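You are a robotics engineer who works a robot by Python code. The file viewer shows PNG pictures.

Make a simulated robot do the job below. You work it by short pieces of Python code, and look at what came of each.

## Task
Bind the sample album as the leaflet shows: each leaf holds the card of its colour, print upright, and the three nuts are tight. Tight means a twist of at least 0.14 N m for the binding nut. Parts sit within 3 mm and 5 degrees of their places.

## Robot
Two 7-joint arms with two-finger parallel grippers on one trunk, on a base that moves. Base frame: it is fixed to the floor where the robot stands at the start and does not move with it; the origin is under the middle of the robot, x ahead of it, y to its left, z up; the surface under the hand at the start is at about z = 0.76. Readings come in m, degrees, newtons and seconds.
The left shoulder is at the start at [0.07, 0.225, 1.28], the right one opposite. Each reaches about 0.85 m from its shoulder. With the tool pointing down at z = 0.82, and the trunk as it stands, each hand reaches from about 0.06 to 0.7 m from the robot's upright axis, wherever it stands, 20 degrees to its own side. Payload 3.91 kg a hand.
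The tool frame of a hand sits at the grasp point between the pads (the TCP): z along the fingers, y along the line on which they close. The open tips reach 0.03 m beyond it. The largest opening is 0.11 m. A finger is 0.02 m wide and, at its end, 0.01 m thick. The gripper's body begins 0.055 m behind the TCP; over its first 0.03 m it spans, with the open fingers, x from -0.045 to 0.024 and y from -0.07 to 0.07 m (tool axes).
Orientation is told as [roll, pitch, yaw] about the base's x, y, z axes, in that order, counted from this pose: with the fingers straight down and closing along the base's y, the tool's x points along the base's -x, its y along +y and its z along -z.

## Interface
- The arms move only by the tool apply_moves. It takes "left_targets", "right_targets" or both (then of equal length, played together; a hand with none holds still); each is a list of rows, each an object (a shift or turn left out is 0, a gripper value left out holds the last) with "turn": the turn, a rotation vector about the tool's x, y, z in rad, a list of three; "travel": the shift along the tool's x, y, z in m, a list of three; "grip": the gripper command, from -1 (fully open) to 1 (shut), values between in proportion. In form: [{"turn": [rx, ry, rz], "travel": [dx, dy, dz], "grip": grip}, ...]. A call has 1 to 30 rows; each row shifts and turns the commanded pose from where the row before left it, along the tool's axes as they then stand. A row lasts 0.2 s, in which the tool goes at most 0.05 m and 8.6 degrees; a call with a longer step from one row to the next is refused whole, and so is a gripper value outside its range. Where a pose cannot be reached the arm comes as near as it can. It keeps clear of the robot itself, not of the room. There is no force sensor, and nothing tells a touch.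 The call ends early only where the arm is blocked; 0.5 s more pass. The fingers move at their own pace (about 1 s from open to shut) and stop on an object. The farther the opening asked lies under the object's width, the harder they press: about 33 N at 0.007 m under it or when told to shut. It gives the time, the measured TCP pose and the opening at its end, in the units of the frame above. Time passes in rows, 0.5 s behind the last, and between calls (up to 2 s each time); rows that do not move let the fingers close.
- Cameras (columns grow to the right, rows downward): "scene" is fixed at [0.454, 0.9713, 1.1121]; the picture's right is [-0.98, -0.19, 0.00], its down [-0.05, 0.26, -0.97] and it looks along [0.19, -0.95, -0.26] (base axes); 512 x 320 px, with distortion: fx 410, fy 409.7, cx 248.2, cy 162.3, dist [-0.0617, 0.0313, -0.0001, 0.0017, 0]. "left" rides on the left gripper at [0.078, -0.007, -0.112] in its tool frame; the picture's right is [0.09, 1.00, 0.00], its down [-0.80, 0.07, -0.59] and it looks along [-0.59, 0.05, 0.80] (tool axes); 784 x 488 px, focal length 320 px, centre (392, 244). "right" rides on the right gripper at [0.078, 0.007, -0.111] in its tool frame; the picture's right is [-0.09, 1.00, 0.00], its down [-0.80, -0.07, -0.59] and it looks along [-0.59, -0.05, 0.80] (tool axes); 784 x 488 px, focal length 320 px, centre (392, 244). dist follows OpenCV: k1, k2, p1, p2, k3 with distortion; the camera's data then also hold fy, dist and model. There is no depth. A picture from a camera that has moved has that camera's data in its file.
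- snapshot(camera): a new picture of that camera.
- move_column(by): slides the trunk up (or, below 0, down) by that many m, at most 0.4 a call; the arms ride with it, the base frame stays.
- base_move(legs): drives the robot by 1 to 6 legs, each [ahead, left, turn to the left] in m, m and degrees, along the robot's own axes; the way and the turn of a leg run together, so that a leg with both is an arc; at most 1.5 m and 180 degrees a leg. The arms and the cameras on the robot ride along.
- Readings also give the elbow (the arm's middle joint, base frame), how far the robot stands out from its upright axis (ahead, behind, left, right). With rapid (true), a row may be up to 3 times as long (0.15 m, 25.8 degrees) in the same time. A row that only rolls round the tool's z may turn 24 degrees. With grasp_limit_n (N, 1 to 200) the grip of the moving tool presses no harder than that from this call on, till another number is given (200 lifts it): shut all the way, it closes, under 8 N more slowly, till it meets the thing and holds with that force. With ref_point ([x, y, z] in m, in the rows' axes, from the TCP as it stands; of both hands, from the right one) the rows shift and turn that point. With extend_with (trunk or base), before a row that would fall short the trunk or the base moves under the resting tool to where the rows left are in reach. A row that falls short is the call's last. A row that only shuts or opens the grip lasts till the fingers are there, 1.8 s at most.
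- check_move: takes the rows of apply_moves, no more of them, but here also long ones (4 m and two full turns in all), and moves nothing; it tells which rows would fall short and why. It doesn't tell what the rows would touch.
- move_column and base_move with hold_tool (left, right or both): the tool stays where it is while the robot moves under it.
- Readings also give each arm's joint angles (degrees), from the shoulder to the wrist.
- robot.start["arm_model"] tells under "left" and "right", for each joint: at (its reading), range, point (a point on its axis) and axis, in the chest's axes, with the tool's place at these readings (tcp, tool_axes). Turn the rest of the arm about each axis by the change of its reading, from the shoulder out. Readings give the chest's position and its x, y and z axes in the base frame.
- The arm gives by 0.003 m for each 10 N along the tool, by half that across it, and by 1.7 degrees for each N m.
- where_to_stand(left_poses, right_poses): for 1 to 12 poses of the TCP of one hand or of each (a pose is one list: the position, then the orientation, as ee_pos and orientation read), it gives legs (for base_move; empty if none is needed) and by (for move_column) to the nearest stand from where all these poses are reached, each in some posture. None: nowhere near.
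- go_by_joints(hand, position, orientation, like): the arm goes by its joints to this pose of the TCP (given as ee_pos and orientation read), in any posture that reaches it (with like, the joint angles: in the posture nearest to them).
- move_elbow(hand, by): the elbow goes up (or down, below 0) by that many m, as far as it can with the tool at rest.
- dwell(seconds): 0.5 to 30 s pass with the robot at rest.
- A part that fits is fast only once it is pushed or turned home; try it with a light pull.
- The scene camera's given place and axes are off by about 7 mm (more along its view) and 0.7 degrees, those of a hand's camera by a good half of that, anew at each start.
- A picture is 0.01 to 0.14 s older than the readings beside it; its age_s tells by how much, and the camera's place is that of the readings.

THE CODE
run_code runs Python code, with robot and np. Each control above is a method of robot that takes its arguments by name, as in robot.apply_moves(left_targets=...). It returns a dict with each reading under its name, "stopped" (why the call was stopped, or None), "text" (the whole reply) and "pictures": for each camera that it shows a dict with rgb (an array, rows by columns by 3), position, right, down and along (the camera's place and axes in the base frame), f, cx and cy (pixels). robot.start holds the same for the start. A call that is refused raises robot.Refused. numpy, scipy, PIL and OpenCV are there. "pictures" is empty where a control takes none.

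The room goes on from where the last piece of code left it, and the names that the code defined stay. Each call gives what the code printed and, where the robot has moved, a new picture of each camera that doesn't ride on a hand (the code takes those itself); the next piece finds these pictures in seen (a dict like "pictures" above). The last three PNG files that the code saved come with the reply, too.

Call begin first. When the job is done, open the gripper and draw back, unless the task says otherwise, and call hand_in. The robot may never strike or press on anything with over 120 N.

Request:
begin()

```text
The code runs in /workdir/runs/start0.
t: 0.0
left_ee_pos: [0.5543, 0.2092, 1.0665]
left_orientation: [0.0, -0.1, 0.1]
left_finger_gap: 0.11
left_joint angles: [108.4, 34.5, -108.9, 82.1, -83.8, 15.9, 136.0]
left_elbow: [0.3153, 0.3806, 1.3563]
right_ee_pos: [0.4034, -0.184, 1.0159]
right_orientation: [0.1, 0.2, 0.1]
right_finger_gap: 0.1099
right_joint angles: [99.6, 49.6, -100.9, 120.1, -83.8, 3.4, 160.1]
right_elbow: [0.2761, -0.4421, 1.3111]
trunk travel left (down, up): [-0.775, 0.165]
robot x, y, heading: [-0.0005, -0.0014, -0.0]
stands out: [0.607, 0.265, 0.457, 0.509]
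chest position: [0.0046, -0.0002, 1.2786]
chest axes: [[1.0, 0.0, -0.0044], [0.0, 1.0, 0.0001], [0.0044, -0.0001, 1.0]]
at 0 s; pictures: scene
```

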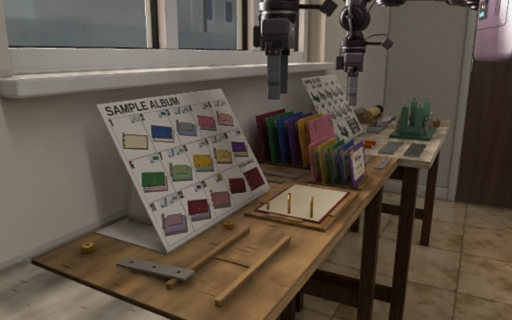

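```python
from PIL import Image
import cv2
print(robot.start.keys())
print(robot.start['arm_model'])
def snap(cam, name=None, scale=1):
    r = robot.snapshot(camera=cam)
    p = r['pictures'][cam]
    im = Image.fromarray(p['rgb'])
    if scale!=1: im = im.resize((int(im.width*scale), int(im.height*scale)), Image.LANCZOS)
    im.save(name or f'{cam}.png')
    return p
L0=snap('left',scale=2); R0=snap('right',scale=2); S0=snap('scene',scale=3)
for p in (L0,R0,S0): print({k:v for k,v in p.items() if k!='rgb'})
```

```text
dict_keys(['stopped', 'text', 't', 'left_ee_pos', 'left_orientation', 'left_finger_gap', 'left_joint angles', 'left_elbow', 'right_ee_pos', 'right_orientation', 'right_finger_gap', 'right_joint angles', 'right_elbow', 'trunk travel left (down, up)', 'robot x, y, heading', 'stands out', 'chest position', 'chest axes', 'pictures', 'arm_model'])
{'left': {'at': [108.35, 34.55, -108.92, 82.13, -83.76, 15.86, 135.97], 'range': [[-66.0, 170.0], [-23.0, 147.0], [-147.0, 147.0], [2.0, 144.0], [-84.0, 84.0], [-115.0, 115.0], [-172.0, 172.0]], 'point': [[0.0643, 0.1552, 0.0005], [0.0643, 0.2252, 0.0005], [0.1346, 0.2762, 0.0241], [0.3107, 0.3797, 0.0766], [0.5277, 0.1952, 0.054], [0.543, 0.2095, -0.018], [0.5435, 0.2095, -0.073]], 'axis': [[0.0, -1.0, 0.0001], [-0.3191, 0.0001, 0.9477], [-0.7806, -0.5672, -0.2628], [0.1276, 0.2669, -0.9552], [-0.6895, -0.6685, -0.2789], [-0.6949, 0.7191, -0.0057], [-0.0081, 0.0001, 1.0]], 'slides': [False, False, False, False, False, False, False], 'tcp': [0.5446, 0.2095, -0.208], 'tool_axes': [[-1.0, 0.0001, -0.0081], [0.0001, 1.0, -0.0001], [0.0081, -0.0001, -1.0]]}, 'right': {'at': [99.63, 49.58, -100.92, 120.07, -83.76, 3.43, 160.12], 'range': [[-66.0, 170.0], [-23.0, 147.0], [-147.0, 147.0], [2.0, 144.0], [-84.0, 84.0], [-115.0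, 115.0], [-172.0, 172.0]], 'point': [[0.0643, -0.1548, 0.0005], [0.0643, -0.2248, 0.0005], [0.1218, -0.2934, 0.0105], [0.2713, -0.4405, 0.0328], [0.3885, -0.1816, 0.0038], [0.3933, -0.1831, -0.071], [0.3937, -0.1832, -0.126]], 'axis': [[0.0, -1.0, 0.0001], [0.1716, -0.0001, -0.9852], [0.6388, -0.7613, 0.1114], [-0.0265, 0.1229, 0.9921], [0.9381, -0.3399, 0.0671], [0.3405, 0.9402, 0.0021], [0.0076, -0.0005, -1.0]], 'slides': [False, False, False, False, False, False, False], 'tcp': [0.3948, -0.1832, -0.261], 'tool_axes': [[-1.0, 0.0005, -0.0076], [0.0005, 1.0, -0.0005], [0.0076, -0.0005, -1.0]]}}
{'position': array([0.4761, 0.2022, 1.1792]), 'right': array([-8.95e-02,  9.96e-01,  5.00e-04]), 'down': array([0.8019, 0.0718, 0.5931]), 'along': array([ 0.5907,  0.0534, -0.8051]), 'f': 319.6, 'cx': 392.0, 'cy': 244.0, 'age_s': 0.032}
{'position': array([ 0.3265, -0.1783,  1.1278]), 'right': array([8.98e-02, 9.96e-01, 6.00e-04]), 'down': array([ 0.8022, -0.0727,  0.5927]), 'along': array([ 0.5903, -0.0528, -0.8054]), 'f': 319.6, 'cx': 392.0, 'cy': 244.0, 'age_s': 0.045}
{'position': array([0.454 , 0.9713, 1.1121]), 'right': array([-0.981 , -0.1939,  0.    ]), 'down': array([-0.0504,  0.2551, -0.9656]), 'along': array([ 0.1873, -0.9473, -0.26  ]), 'f': 410.0, 'cx': 248.2, 'cy': 162.3, 'fy': 409.7, 'dist': array([-0.0617,  0.0313, -0.0001,  0.0017,  0.    ]), 'model': 'radial', 'age_s': 0.029}
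at 0 s; pictures: left.png, right.png, scene.png
```

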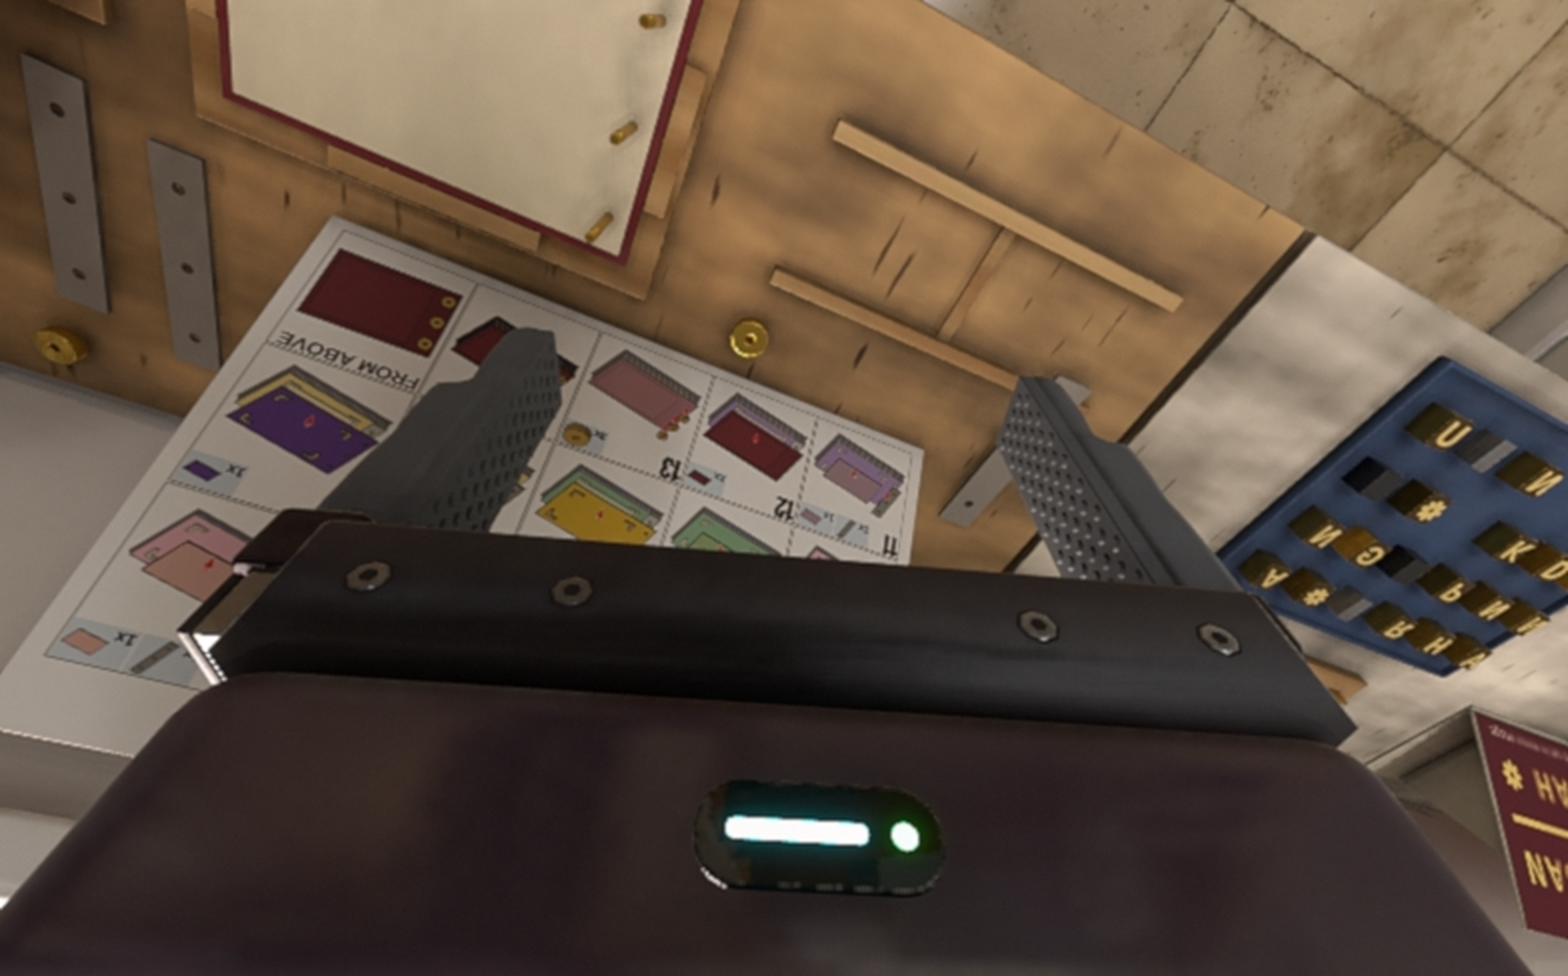

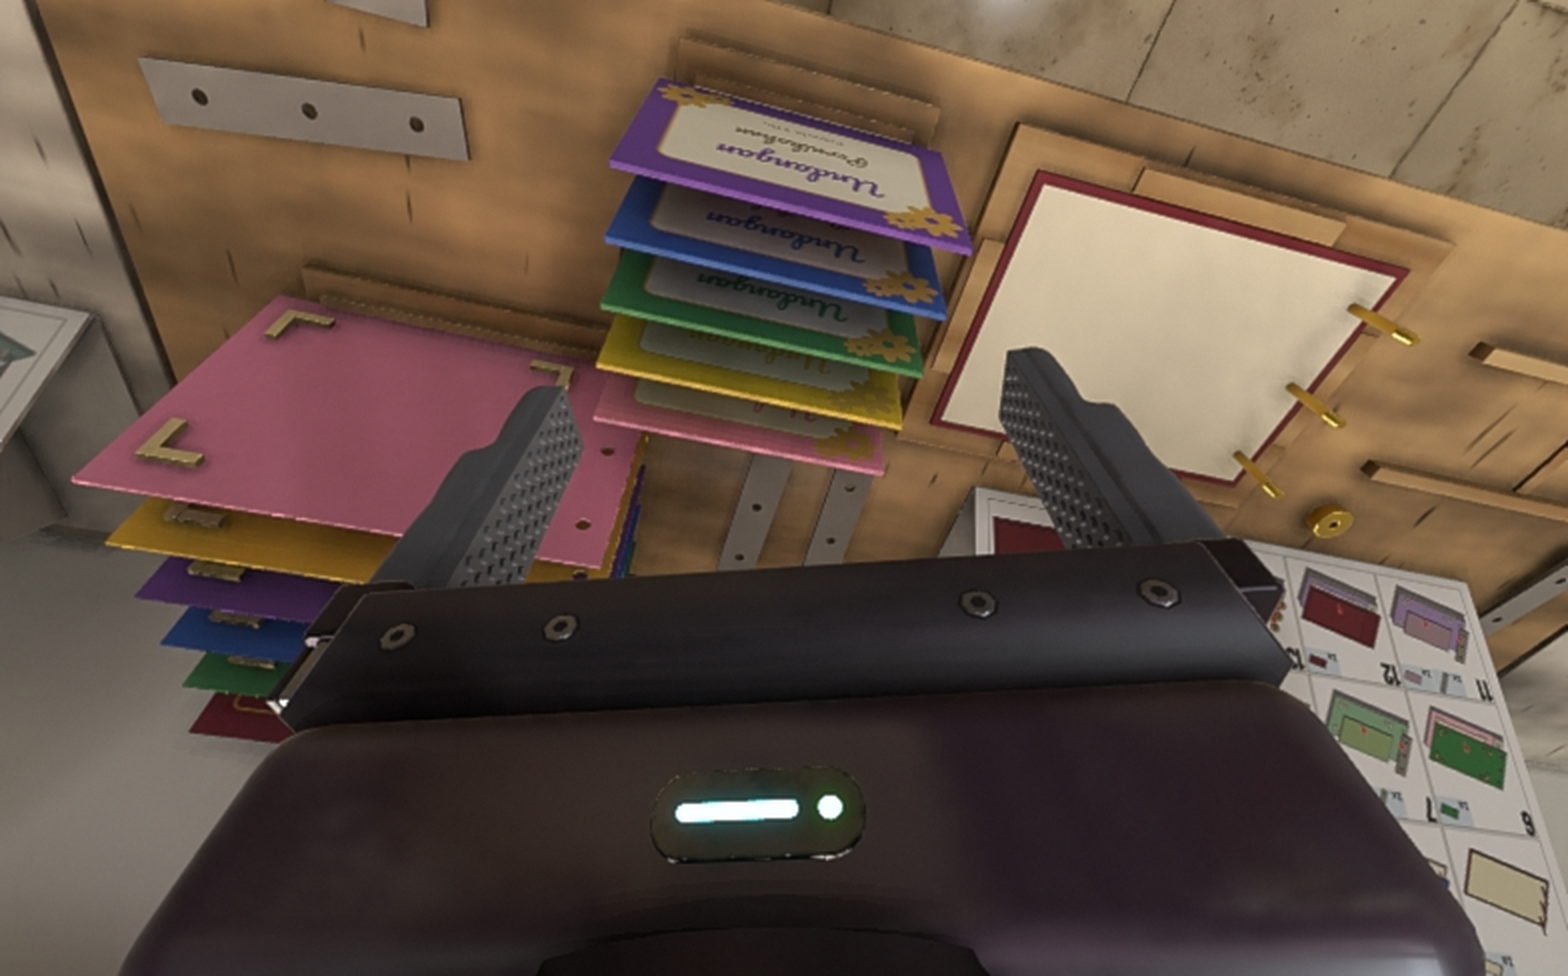

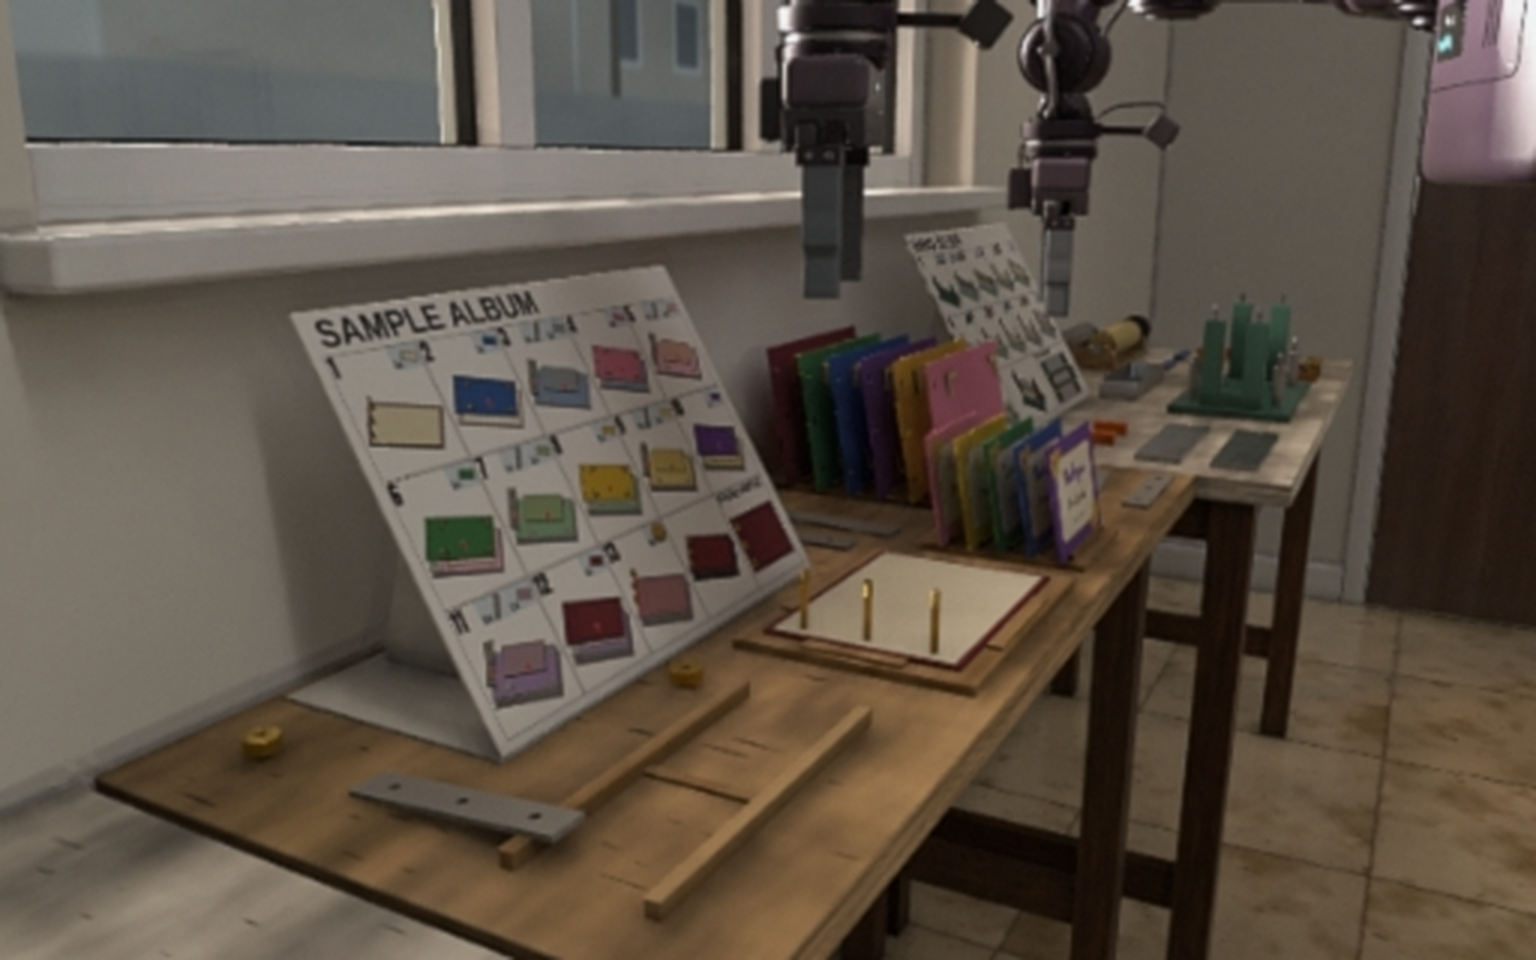

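```python
import time
from scipy.spatial.transform import Rotation as Rot, Slerp
from PIL import ImageDraw
RB=np.diag([-1.,1,-1])
def o2R(o): return Rot.from_euler('xyz',o,degrees=True).as_matrix()@RB
def R2o(R): return Rot.from_matrix(R@RB).as_euler('xyz',degrees=True)
ST=dict(robot.start)
def upd(r):
    for k,v in r.items():
        if k not in('pictures','text'): ST[k]=v
    return r
def pose(h): return np.array(ST[h+'_ee_pos'],float), o2R(ST[h+'_orientation'])
def ray(p,u,v):
    if 'dist' in p:
        K=np.array([[p['f'],0,p['cx']],[0,p['fy'],p['cy']],[0,0,1]])
        x,y=cv2.undistortPoints(np.array([[[u,v]]],float),K,np.array(p['dist']))[0,0]
    else: x,y=(u-p['cx'])/p['f'],(v-p['cy'])/p['f']
    d=p['along']+x*p['right']+y*p['down']; return d/np.linalg.norm(d)
def hit(p,u,v,z):
    d=ray(p,u,v); return p['position']+d*(z-p['position'][2])/d[2]
def proj(p,X):
    X=np.asarray(X,float); d=X-p['position']
    zc=d@p['along']; x=d@p['right']/zc; y=d@p['down']/zc
    if 'dist' in p:
        k1,k2,p1,p2,k3=p['dist']; r2=x*x+y*y; g=1+k1*r2+k2*r2*r2
        x,y=x*g+2*p1*x*y+p2*(r2+2*x*x), y*g+p1*(r2+2*y*y)+2*p2*x*y
        return np.stack([p['cx']+p['f']*x,p['cy']+p['fy']*y],-1)
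    return np.stack([p['cx']+p['f']*x,p['cy']+p['f']*y],-1)
def tri(obs):
    A=np.zeros((3,3));b=np.zeros(3)
    for p,u,v in obs:
        d=ray(p,u,v);M=np.eye(3)-np.outer(d,d);A+=M;b+=M@p['position']
    X=np.linalg.solve(A,b)
    return X,[np.round(proj(p,X)-[u,v],1) for p,u,v in obs]
def ortho(p,z,x0,x1,y0,y1,res=0.0005,name=None,grid=0.05):
    # picture: up=+x, left=+y
    xs=np.arange(x1,x0,-res); ys=np.arange(y1,y0,-res)
    X=np.stack(list(np.meshgrid(xs,ys,indexing='ij'))+[np.full((len(xs),len(ys)),z)],-1)
    uv=proj(p,X).astype(np.float32)
    im=cv2.remap(p['rgb'],uv[...,0],uv[...,1],cv2.INTER_CUBIC)
    im=Image.fromarray(im); d=ImageDraw.Draw(im,'RGBA')
    if grid:
        for x in np.arange(np.ceil(x0/grid)*grid,x1,grid):
            r=(x1-x)/res; d.line([(0,r),(im.width,r)],fill=(0,255,255,70)); d.text((2,r),f'x{x:.2f}',fill=(0,255,255,255))
        for y in np.arange(np.ceil(y0/grid)*grid,y1,grid):
            c=(y1-y)/res; d.line([(c,0),(c,im.height)],fill=(0,255,255,70)); d.text((c+2,2),f'y{y:.2f}',fill=(0,255,255,255))
    if name: im.save(name)
    return im
ortho(L0,0.76,0.25,0.85,-0.2,0.6,0.0006,'a.png')
ortho(R0,0.76,0.25,0.85,-0.6,0.2,0.0006,'b.png')
```

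```text
at 0 s; pictures: a.png, b.png
```

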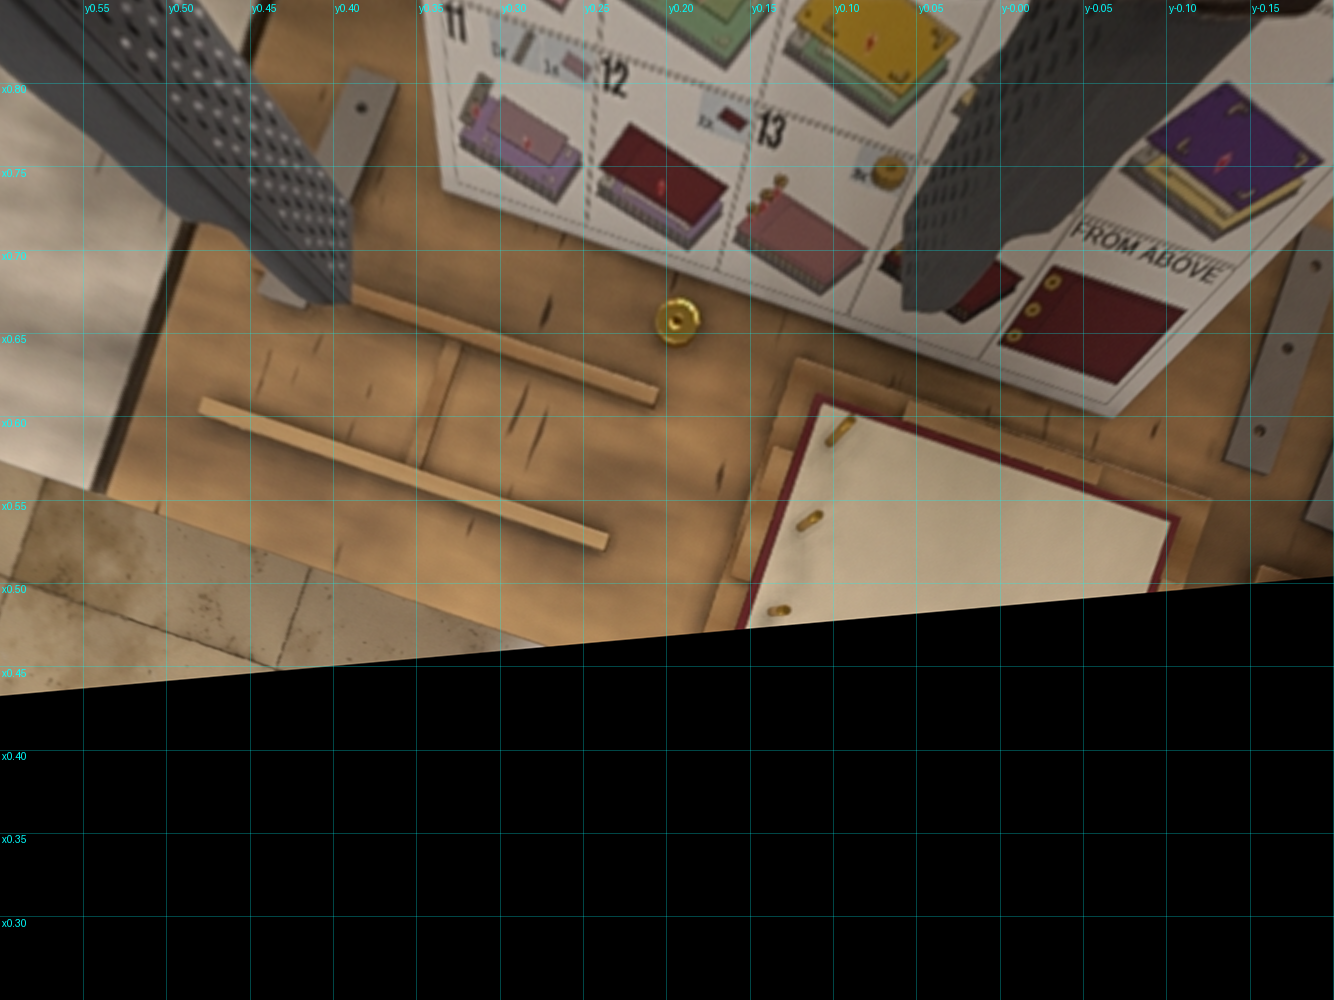

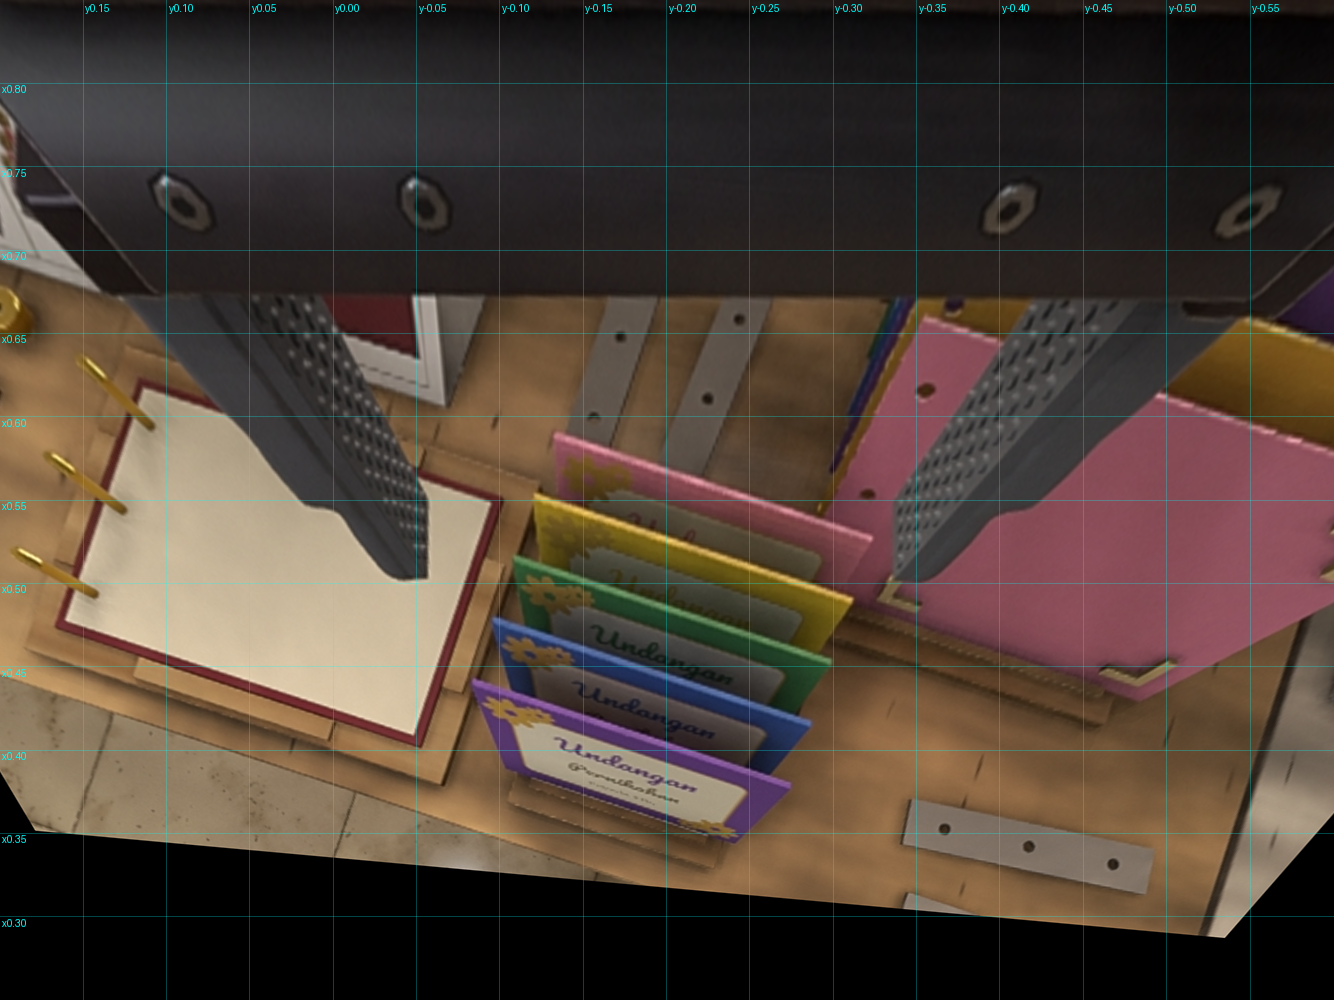

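```python
def rows_between(p0,R0,p1,R1,step=0.04,astep=8.0,n=None):
    ang=np.degrees(np.linalg.norm(Rot.from_matrix(R0.T@R1).as_rotvec()))
    if n is None: n=max(1,int(np.ceil(max(np.linalg.norm(p1-p0)/step,ang/astep))))
    rv=Rot.from_matrix(R0.T@R1).as_rotvec()/n
    rows=[];R=R0.copy()
    for i in range(n):
        rows.append({'turn':rv.tolist(),'travel':(R.T@((p1-p0)/n)).tolist()})
        R=R@Rot.from_rotvec(rv).as_matrix()
    return rows
def show(h):
    print(h,np.round(ST[h+'_ee_pos'],4),ST[h+'_orientation'],'gap',ST[h+'_finger_gap'],'q',ST[h+'_joint angles'],'stop',ST['stopped'])
def play(h,rows,**kw):
    r=None
    for i in range(0,len(rows),30):
        r=upd(robot.apply_moves(**{h+'_targets':rows[i:i+30]},**kw))
        if r['stopped']: print('STOPPED',r['text']); break
    return r
def moveto(h,p,R=None,step=0.04,astep=8.0,quiet=False,**kw):
    p0,R0=pose(h)
    if R is None: R=R0
    r=play(h,rows_between(p0,R0,np.array(p,float),R,step,astep),**kw)
    if not quiet: show(h)
    return r
def check(h,p,R):
    p0,R0=pose(h)
    r=robot.check_move(**{h+'_targets':rows_between(p0,R0,np.array(p,float),R)[:30]})
    print(r['text'])
    return r
CAM={'left':np.array([0.078,-0.007,-0.112]),'right':np.array([0.078,0.007,-0.111])}
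TH=-18.3
R=o2R([0,-37,TH]); print(R)
c=np.array([0.748,0.107,0.881]); v=np.array([0.777,-0.257,-0.574])
pt=c-0.36*v-R@CAM['left']; print(pt)
check('left',pt,R)
```

```text
[[-0.7582449   0.31399246  0.57137852]
 [ 0.25076553  0.94942548 -0.18896538]
 [-0.60181502  0.         -0.79863551]]
[0.59361544 0.16544215 1.04513439]
every row is in reach
at 0 s; pictures: scene
```

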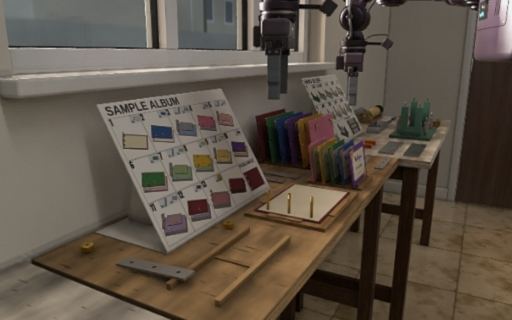

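```python
r=moveto('left',pt,R)
print(r['text'])
def snap(cam, name=None, scale=2, rot=True):
    r = upd(robot.snapshot(camera=cam))
    p = r['pictures'][cam]
    if name:
        im = Image.fromarray(p['rgb'])
        if scale!=1: im = im.resize((int(im.width*scale), int(im.height*scale)), Image.LANCZOS)
        if rot and cam!='scene': im=im.rotate(180)
        im.save(name)
    return p
L1=snap('left','a.png')
```

```text
left [0.5921 0.1652 1.0445] [0.0, -37.0, -18.3] gap 0.11 q [104.2, 50.0, -111.6, 106.7, -47.2, -16.8, 124.3] stop None
t: 2.3
left_ee_pos: [0.5921, 0.1652, 1.0445]
left_orientation: [0.0, -37.0, -18.3]
left_finger_gap: 0.11
left_joint angles: [104.2, 50.0, -111.6, 106.7, -47.2, -16.8, 124.3]
left_elbow: [0.271, 0.4421, 1.3256]
right_ee_pos: [0.4034, -0.1835, 1.0159]
right_orientation: [0.1, 0.2, 0.1]
right_finger_gap: 0.1099
right_joint angles: [99.6, 49.5, -100.9, 119.9, -83.7, 3.4, 160.1]
right_elbow: [0.2773, -0.4401, 1.3113]
left joints allow a turn about the tool's z of: [310.0, -50.0]
trunk travel left (down, up): [-0.775, 0.165]
robot x, y, heading: [-0.0005, -0.0014, -0.0]
stands out: [0.636, 0.265, 0.519, 0.509]
chest position: [0.0043, 0.0001, 1.2789]
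chest axes: [[1.0, 0.0, -0.0042], [0.0, 1.0, -0.0001], [0.0042, 0.0001, 1.0]]
at 2 s; pictures: scene, a.png
```

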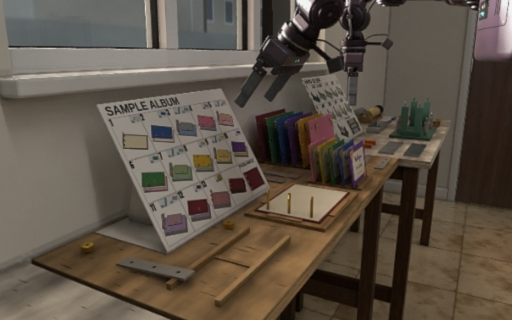

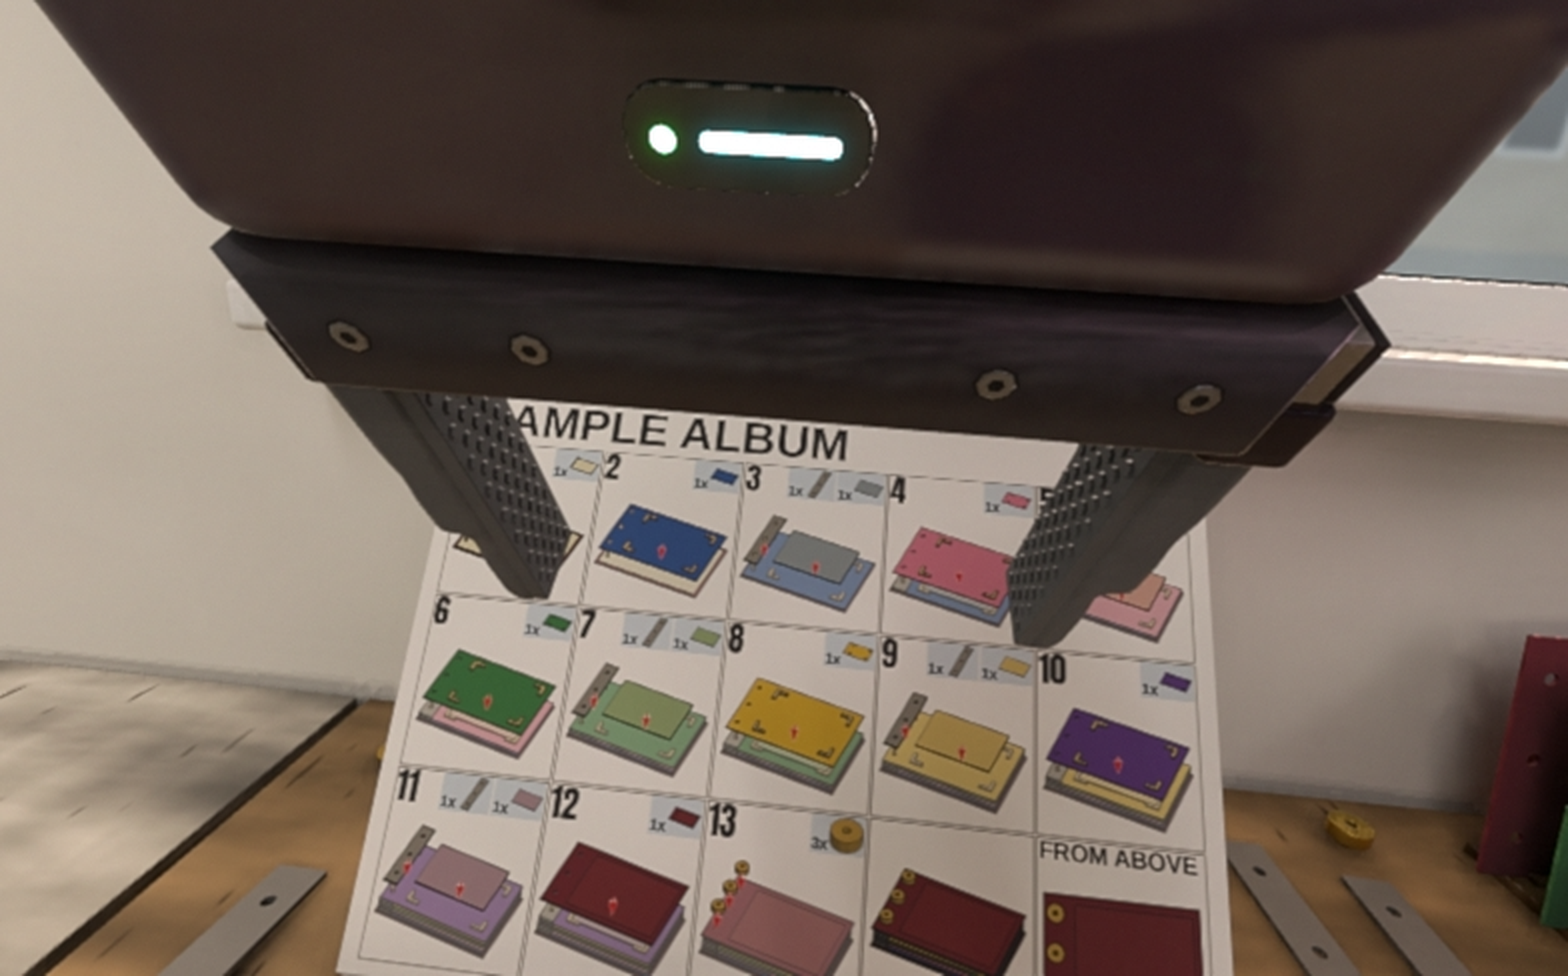

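```python
TU=np.array([np.cos(np.radians(TH)),np.sin(np.radians(TH)),0]); TV=np.array([-TU[1],TU[0],0]); TZ=np.array([0,0,1.])
up=np.cos(np.radians(55))*TU+np.sin(np.radians(55))*TZ
def crop(p,box,name,scale=4,rot=True,grid=0):
    u0,v0,u1,v1=box
    im=Image.fromarray(p['rgb']).crop(box).resize(((u1-u0)*scale,(v1-v0)*scale),Image.BICUBIC)
    if rot: im=im.rotate(180)
    if grid:
        d=ImageDraw.Draw(im,'RGBA')
        for u in range((u0//grid+1)*grid,u1,grid):
            c=(u-u0+.5)*scale; c=im.width-c if rot else c
            d.line([(c,0),(c,im.height)],fill=(0,255,255,60)); d.text((c+2,2),str(u),fill=(0,255,255,255))
        for v in range((v0//grid+1)*grid,v1,grid):
            c=(v-v0+.5)*scale; c=im.height-c if rot else c
            d.line([(0,c),(im.width,c)],fill=(0,255,255,60)); d.text((2,c+2),str(v),fill=(0,255,255,255))
    if name: im.save(name)
    return im
P=[]
for i,(a,b) in enumerate([(0.12,0.04),(-0.1,0.04),(0.08,-0.07)]):
    pt=c+a*TV+b*up-0.22*v-R@CAM['left']
    moveto('left',pt,R)
    p=snap('left'); P.append(p); crop(p,(130,0,650,280),f'{"abc"[i]}.png',3)
```

```text
left [0.7629 0.2361 0.999 ] [0.0, -36.8, -18.3] gap 0.11 q [92.5, 30.3, -112.4, 54.1, -36.8, 6.9, 103.9] stop None
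left [0.6926 0.0281 0.9967] [0.0, -37.1, -18.4] gap 0.11 q [92.8, 16.7, -108.9, 70.4, -43.4, -13.8, 124.7] stop None
left [0.6886 0.2171 0.9071] [0.0, -37.1, -18.5] gap 0.11 q [88.1, 38.2, -118.8, 73.5, -25.4, -6.0, 109.3] stop None
at 8 s; pictures: scene, a.png, b.png, c.png
```

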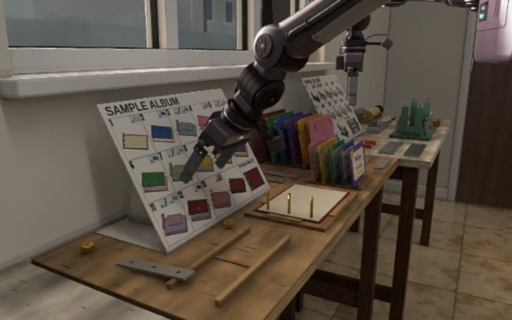

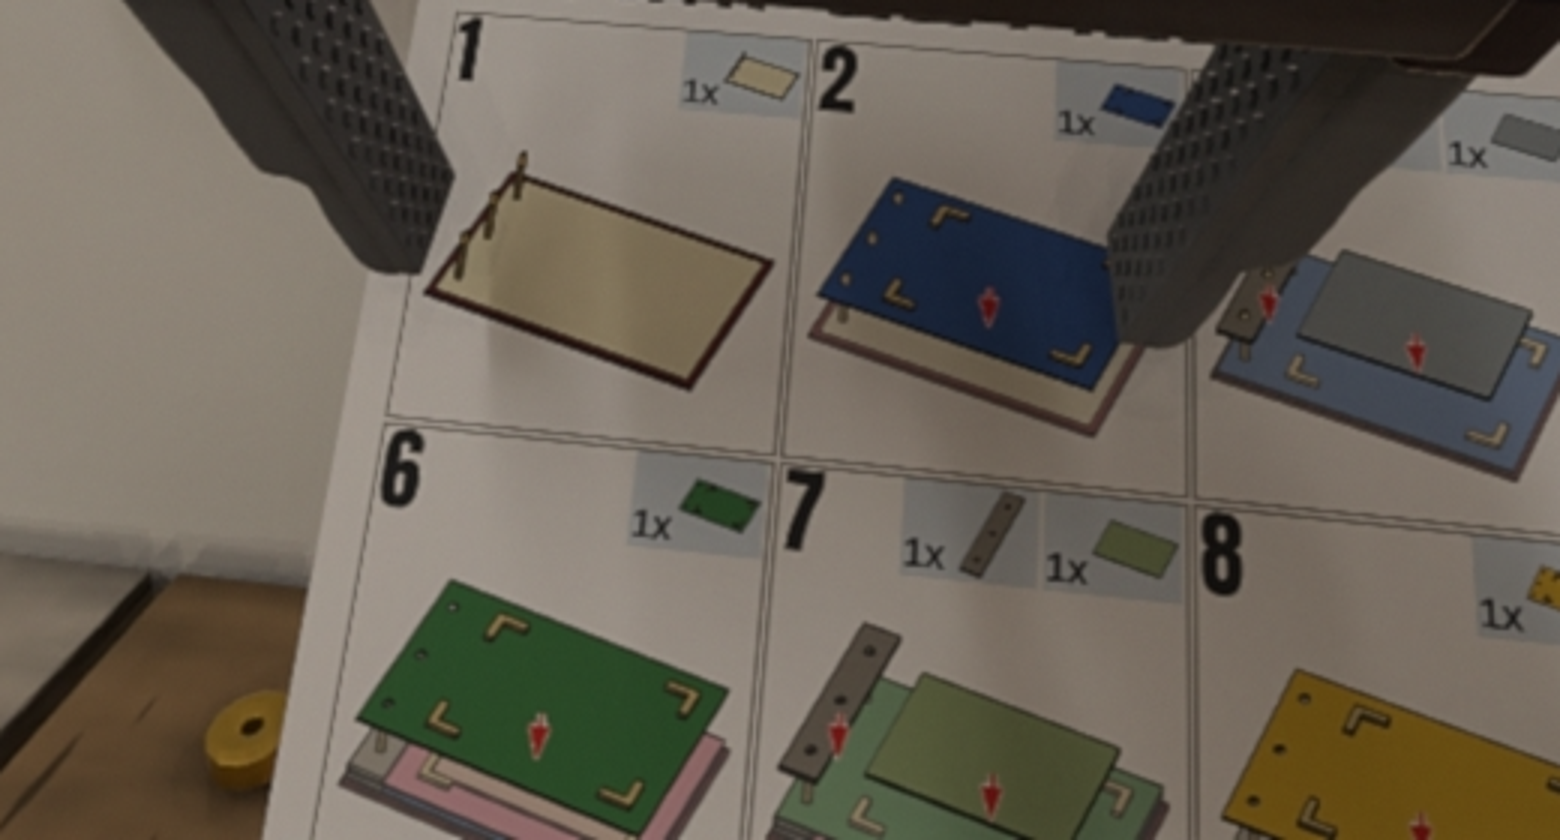

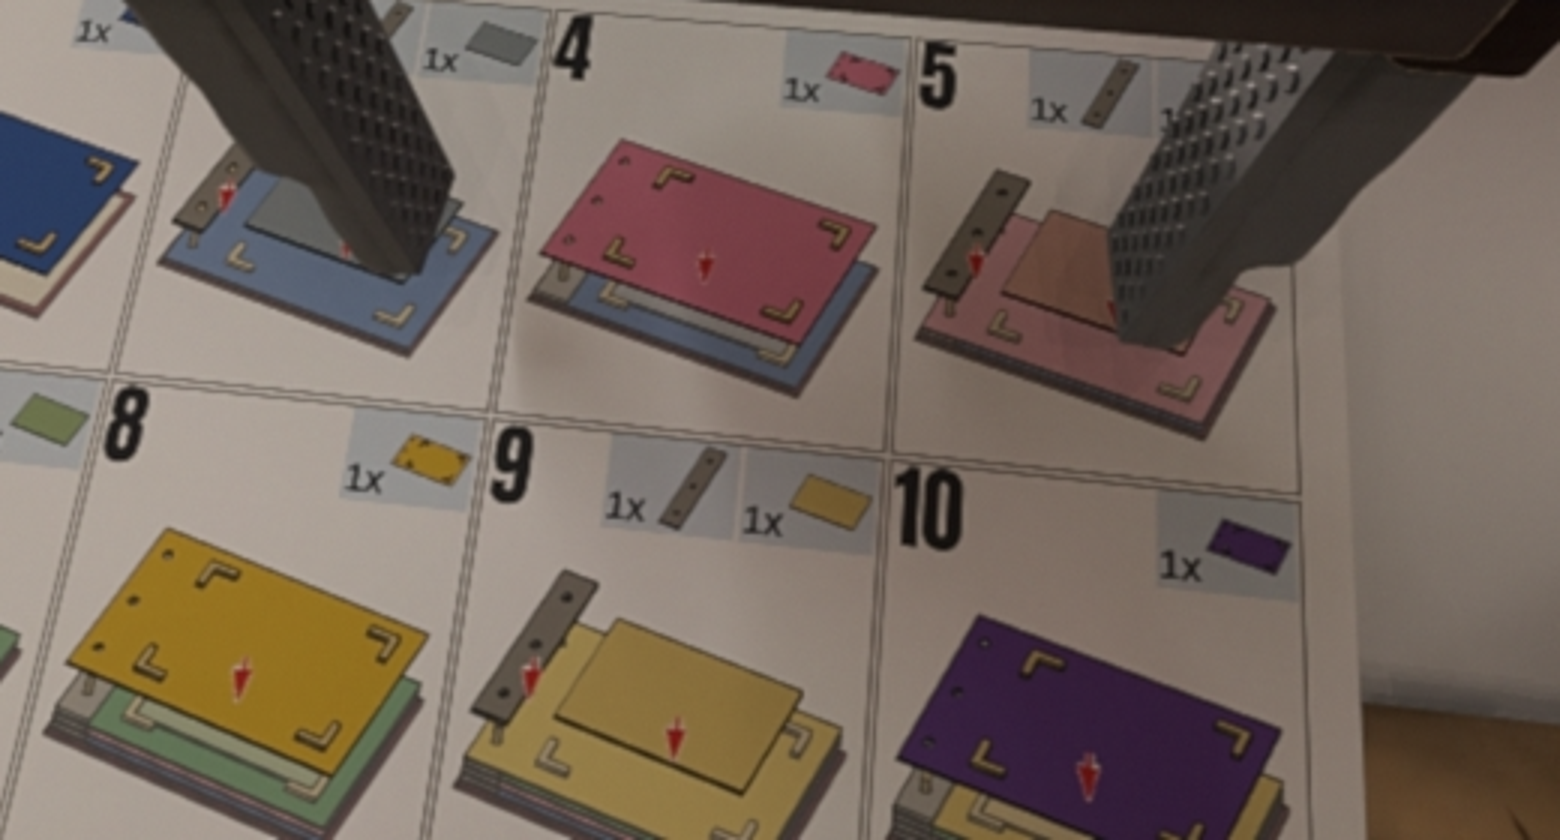

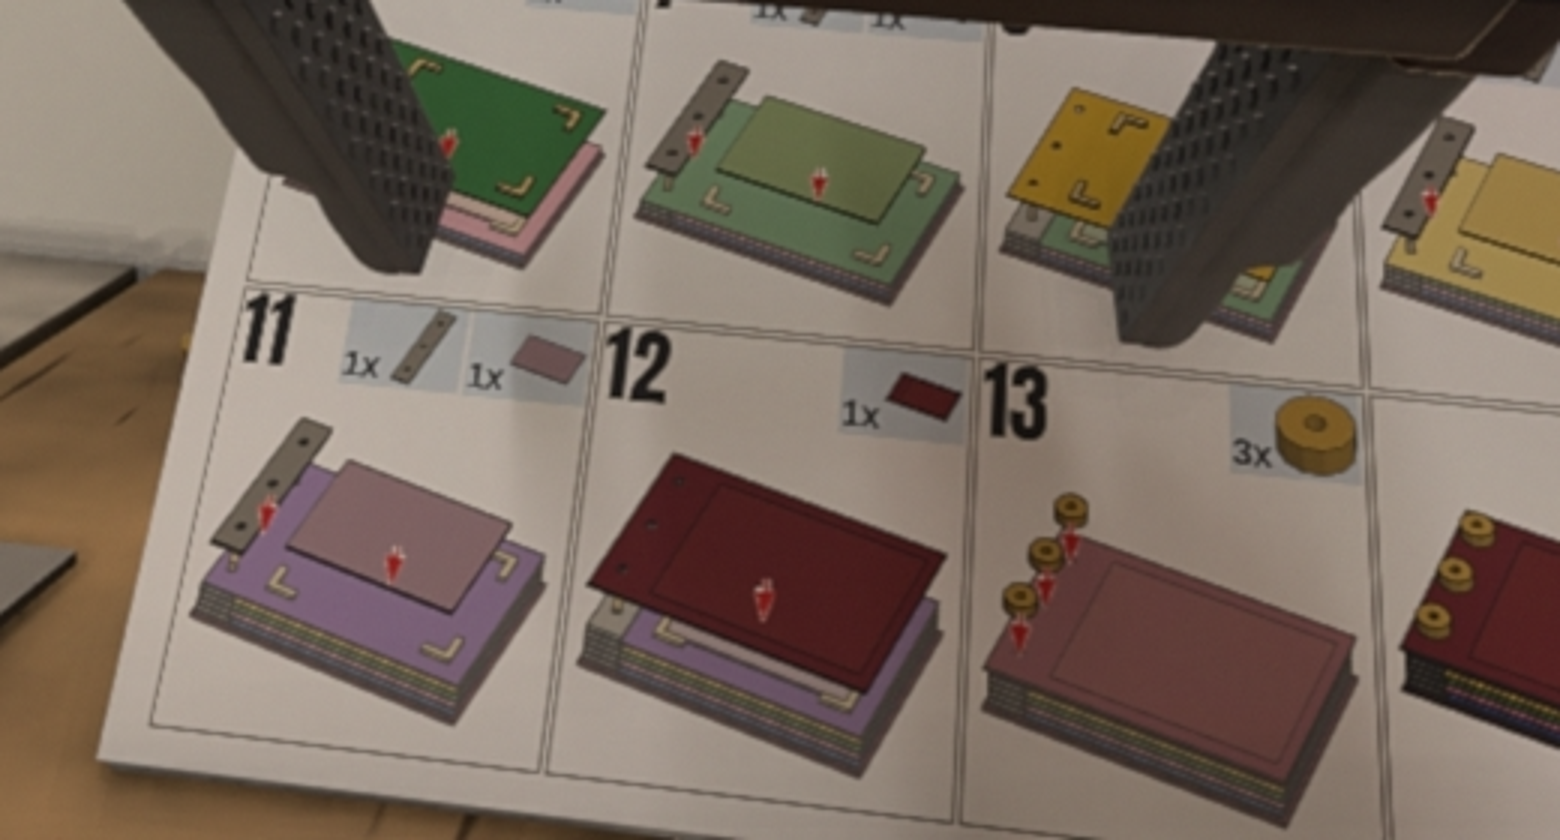

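```python
def T(u,v,z): return u*TU+v*TV+z*TZ
def toT(X): X=np.asarray(X); return np.stack([X@TU,X@TV,X[...,2]],-1)
def orthoT(p,z,u0,u1,v0,v1,res=0.0005,name=None,grid=0.05):
    xs=np.arange(u1,u0,-res); ys=np.arange(v1,v0,-res)
    U,V=np.meshgrid(xs,ys,indexing='ij')
    X=U[...,None]*TU+V[...,None]*TV+z*TZ
    uv=proj(p,X).astype(np.float32)
    im=cv2.remap(p['rgb'],uv[...,0],uv[...,1],cv2.INTER_CUBIC)
    im=Image.fromarray(im); d=ImageDraw.Draw(im,'RGBA')
    if grid:
        for x in np.arange(np.ceil(u0/grid)*grid,u1,grid):
            r=(u1-x)/res; d.line([(0,r),(im.width,r)],fill=(0,255,255,60)); d.text((2,r),f'u{x:.3f}',fill=(0,255,255,255))
        for y in np.arange(np.ceil(v0/grid)*grid,v1,grid):
            c=(v1-y)/res; d.line([(c,0),(c,im.height)],fill=(0,255,255,60)); d.text((c+2,2),f'v{y:.3f}',fill=(0,255,255,255))
    if name: im.save(name)
    return im
moveto('left',[0.58,0.22,1.03],R)
Rs=o2R([0,0,TH])
moveto('left',T(0.45,0.55,1.0),Rs)
L2=snap('left','a.png'); orthoT(L2,0.76,0.3,0.85,0.2,0.85,0.0005,'b.png')
```

```text
left [0.579  0.2198 1.0311] [-0.3, -36.9, -18.0] gap 0.11 q [106.5, 59.2, -116.5, 109.1, -43.2, -14.2, 117.2] stop None
left [0.6025 0.3822 1.0007] [-0.1, 0.0, -18.1] gap 0.11 q [104.4, 38.0, -125.4, 57.6, -73.1, 23.4, 91.6] stop None
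at 12 s; pictures: scene, a.png, b.png
```

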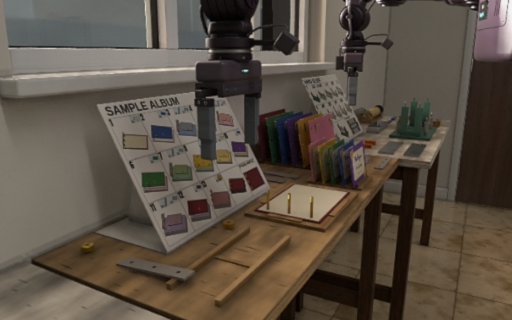

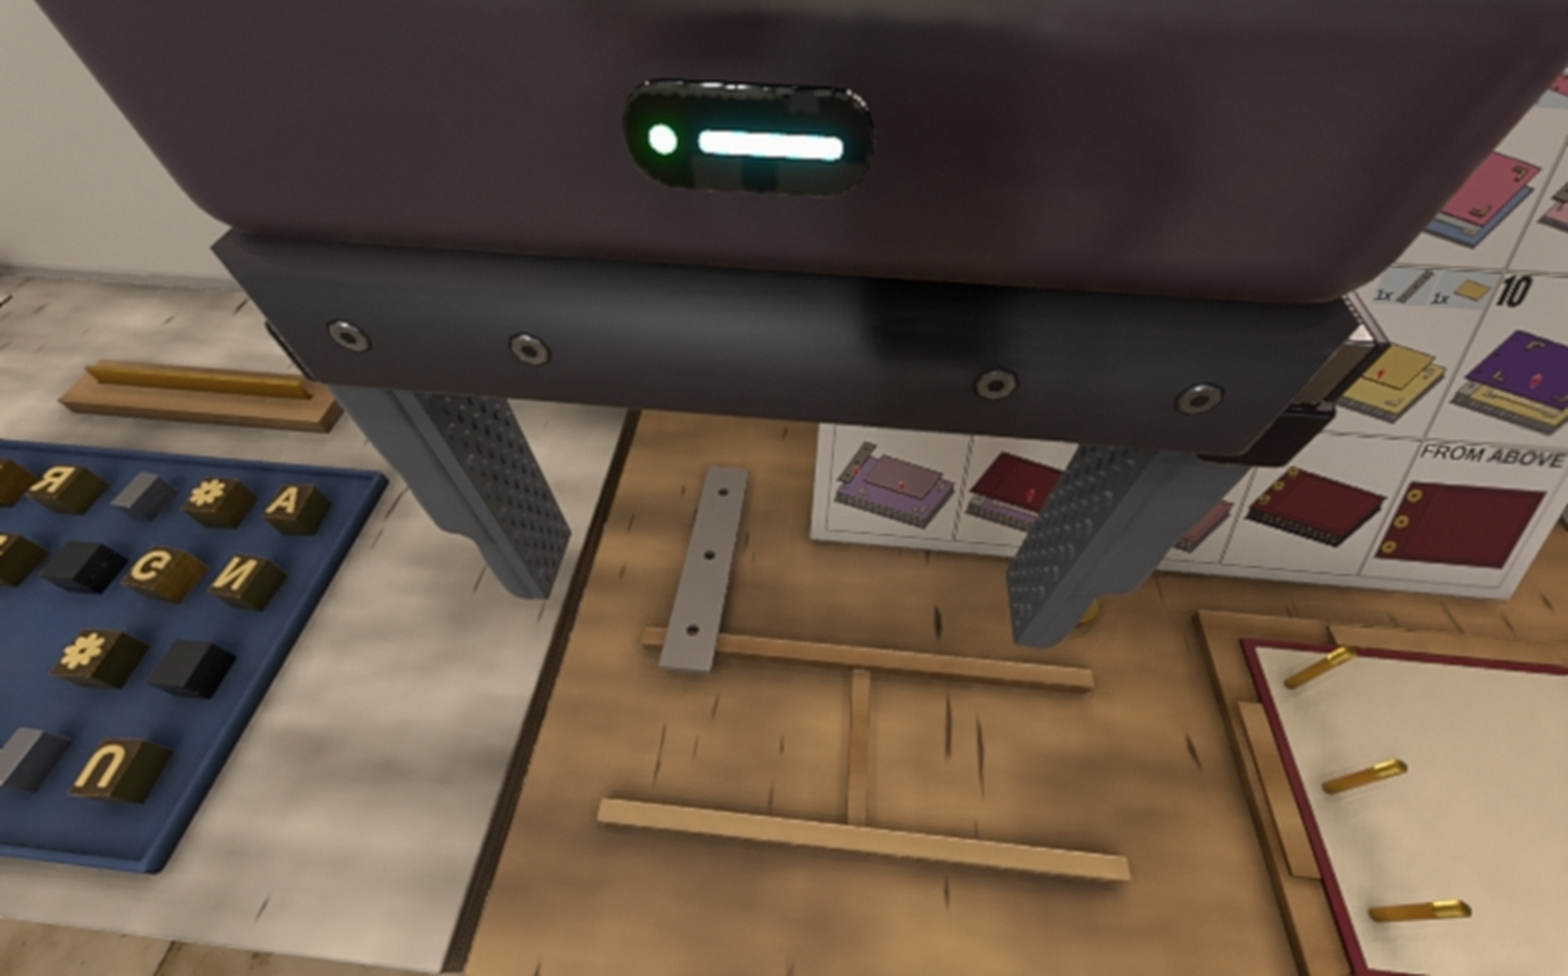

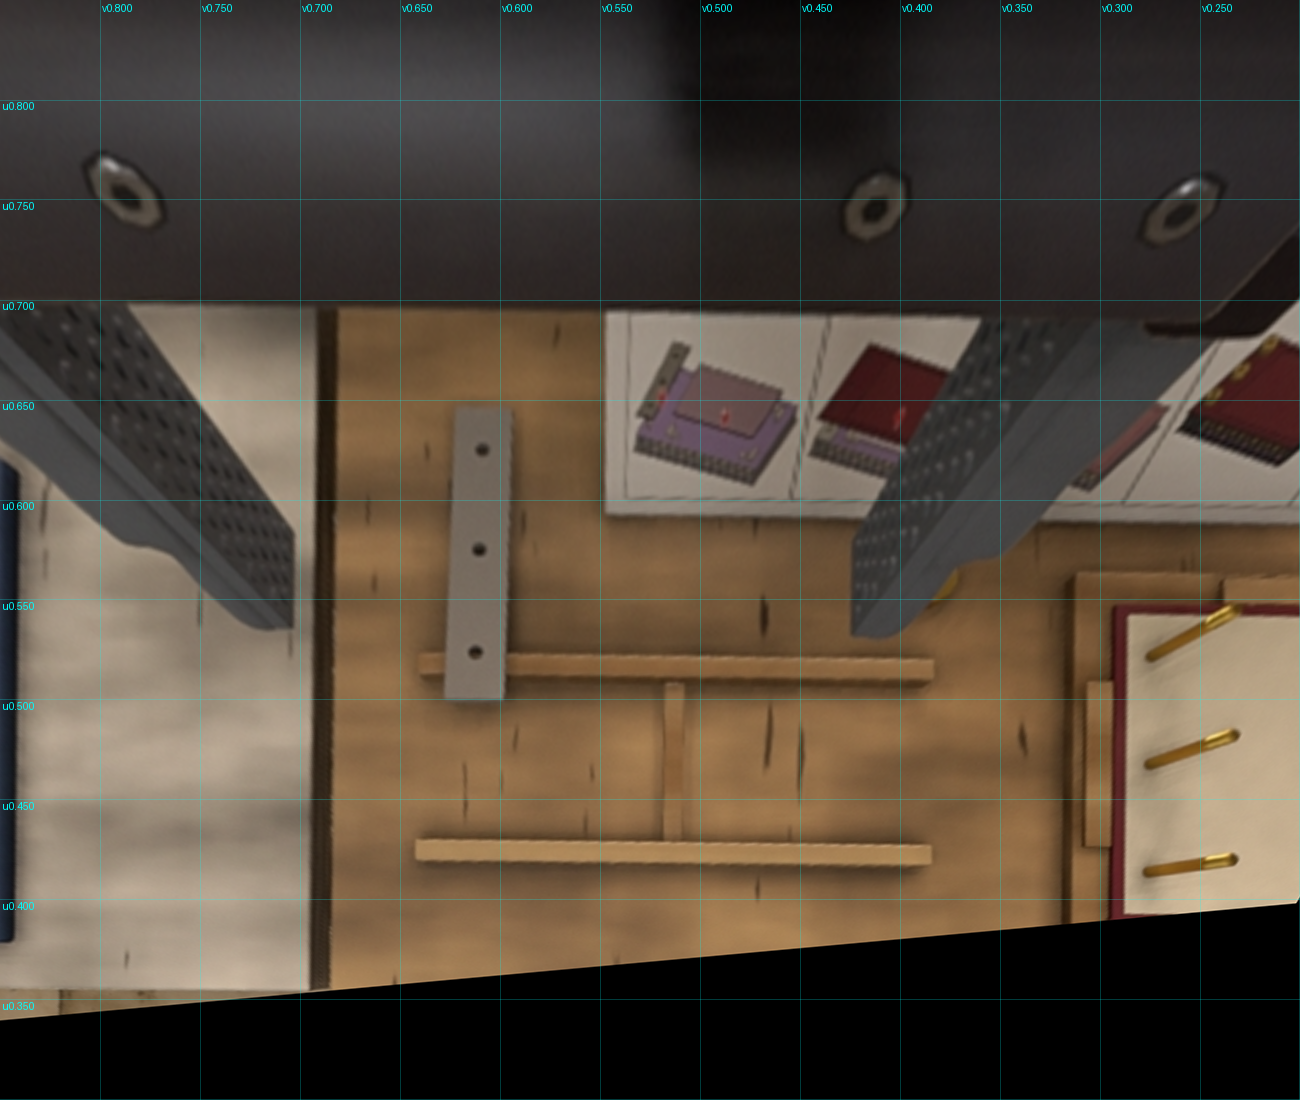

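```python
print(toT(pose('right')[0]))
moveto('right',T(0.33,-0.22,1.03),Rs)
R2=snap('right','a.png'); orthoT(R2,0.76,0.25,0.75,-0.5,0.15,0.0005,'b.png')
moveto('right',T(0.55,-0.05,1.06),Rs)
R3=snap('right','c.png')
```

```text
[ 0.44026972 -0.04682688  1.0144    ]
right [ 0.2917 -0.2778  1.025 ] [0.0, 0.2, -13.3] gap 0.1099 q [131.2, 79.3, -130.2, 144.4, -84.5, 4.5, 166.1] stop None
right [ 0.5032 -0.22    1.062 ] [0.1, -0.3, -18.4] gap 0.1099 q [121.2, 40.0, -124.1, 99.9, -72.9, 20.4, 164.4] stop None
at 16 s; pictures: scene, a.png, b.png, c.png
```

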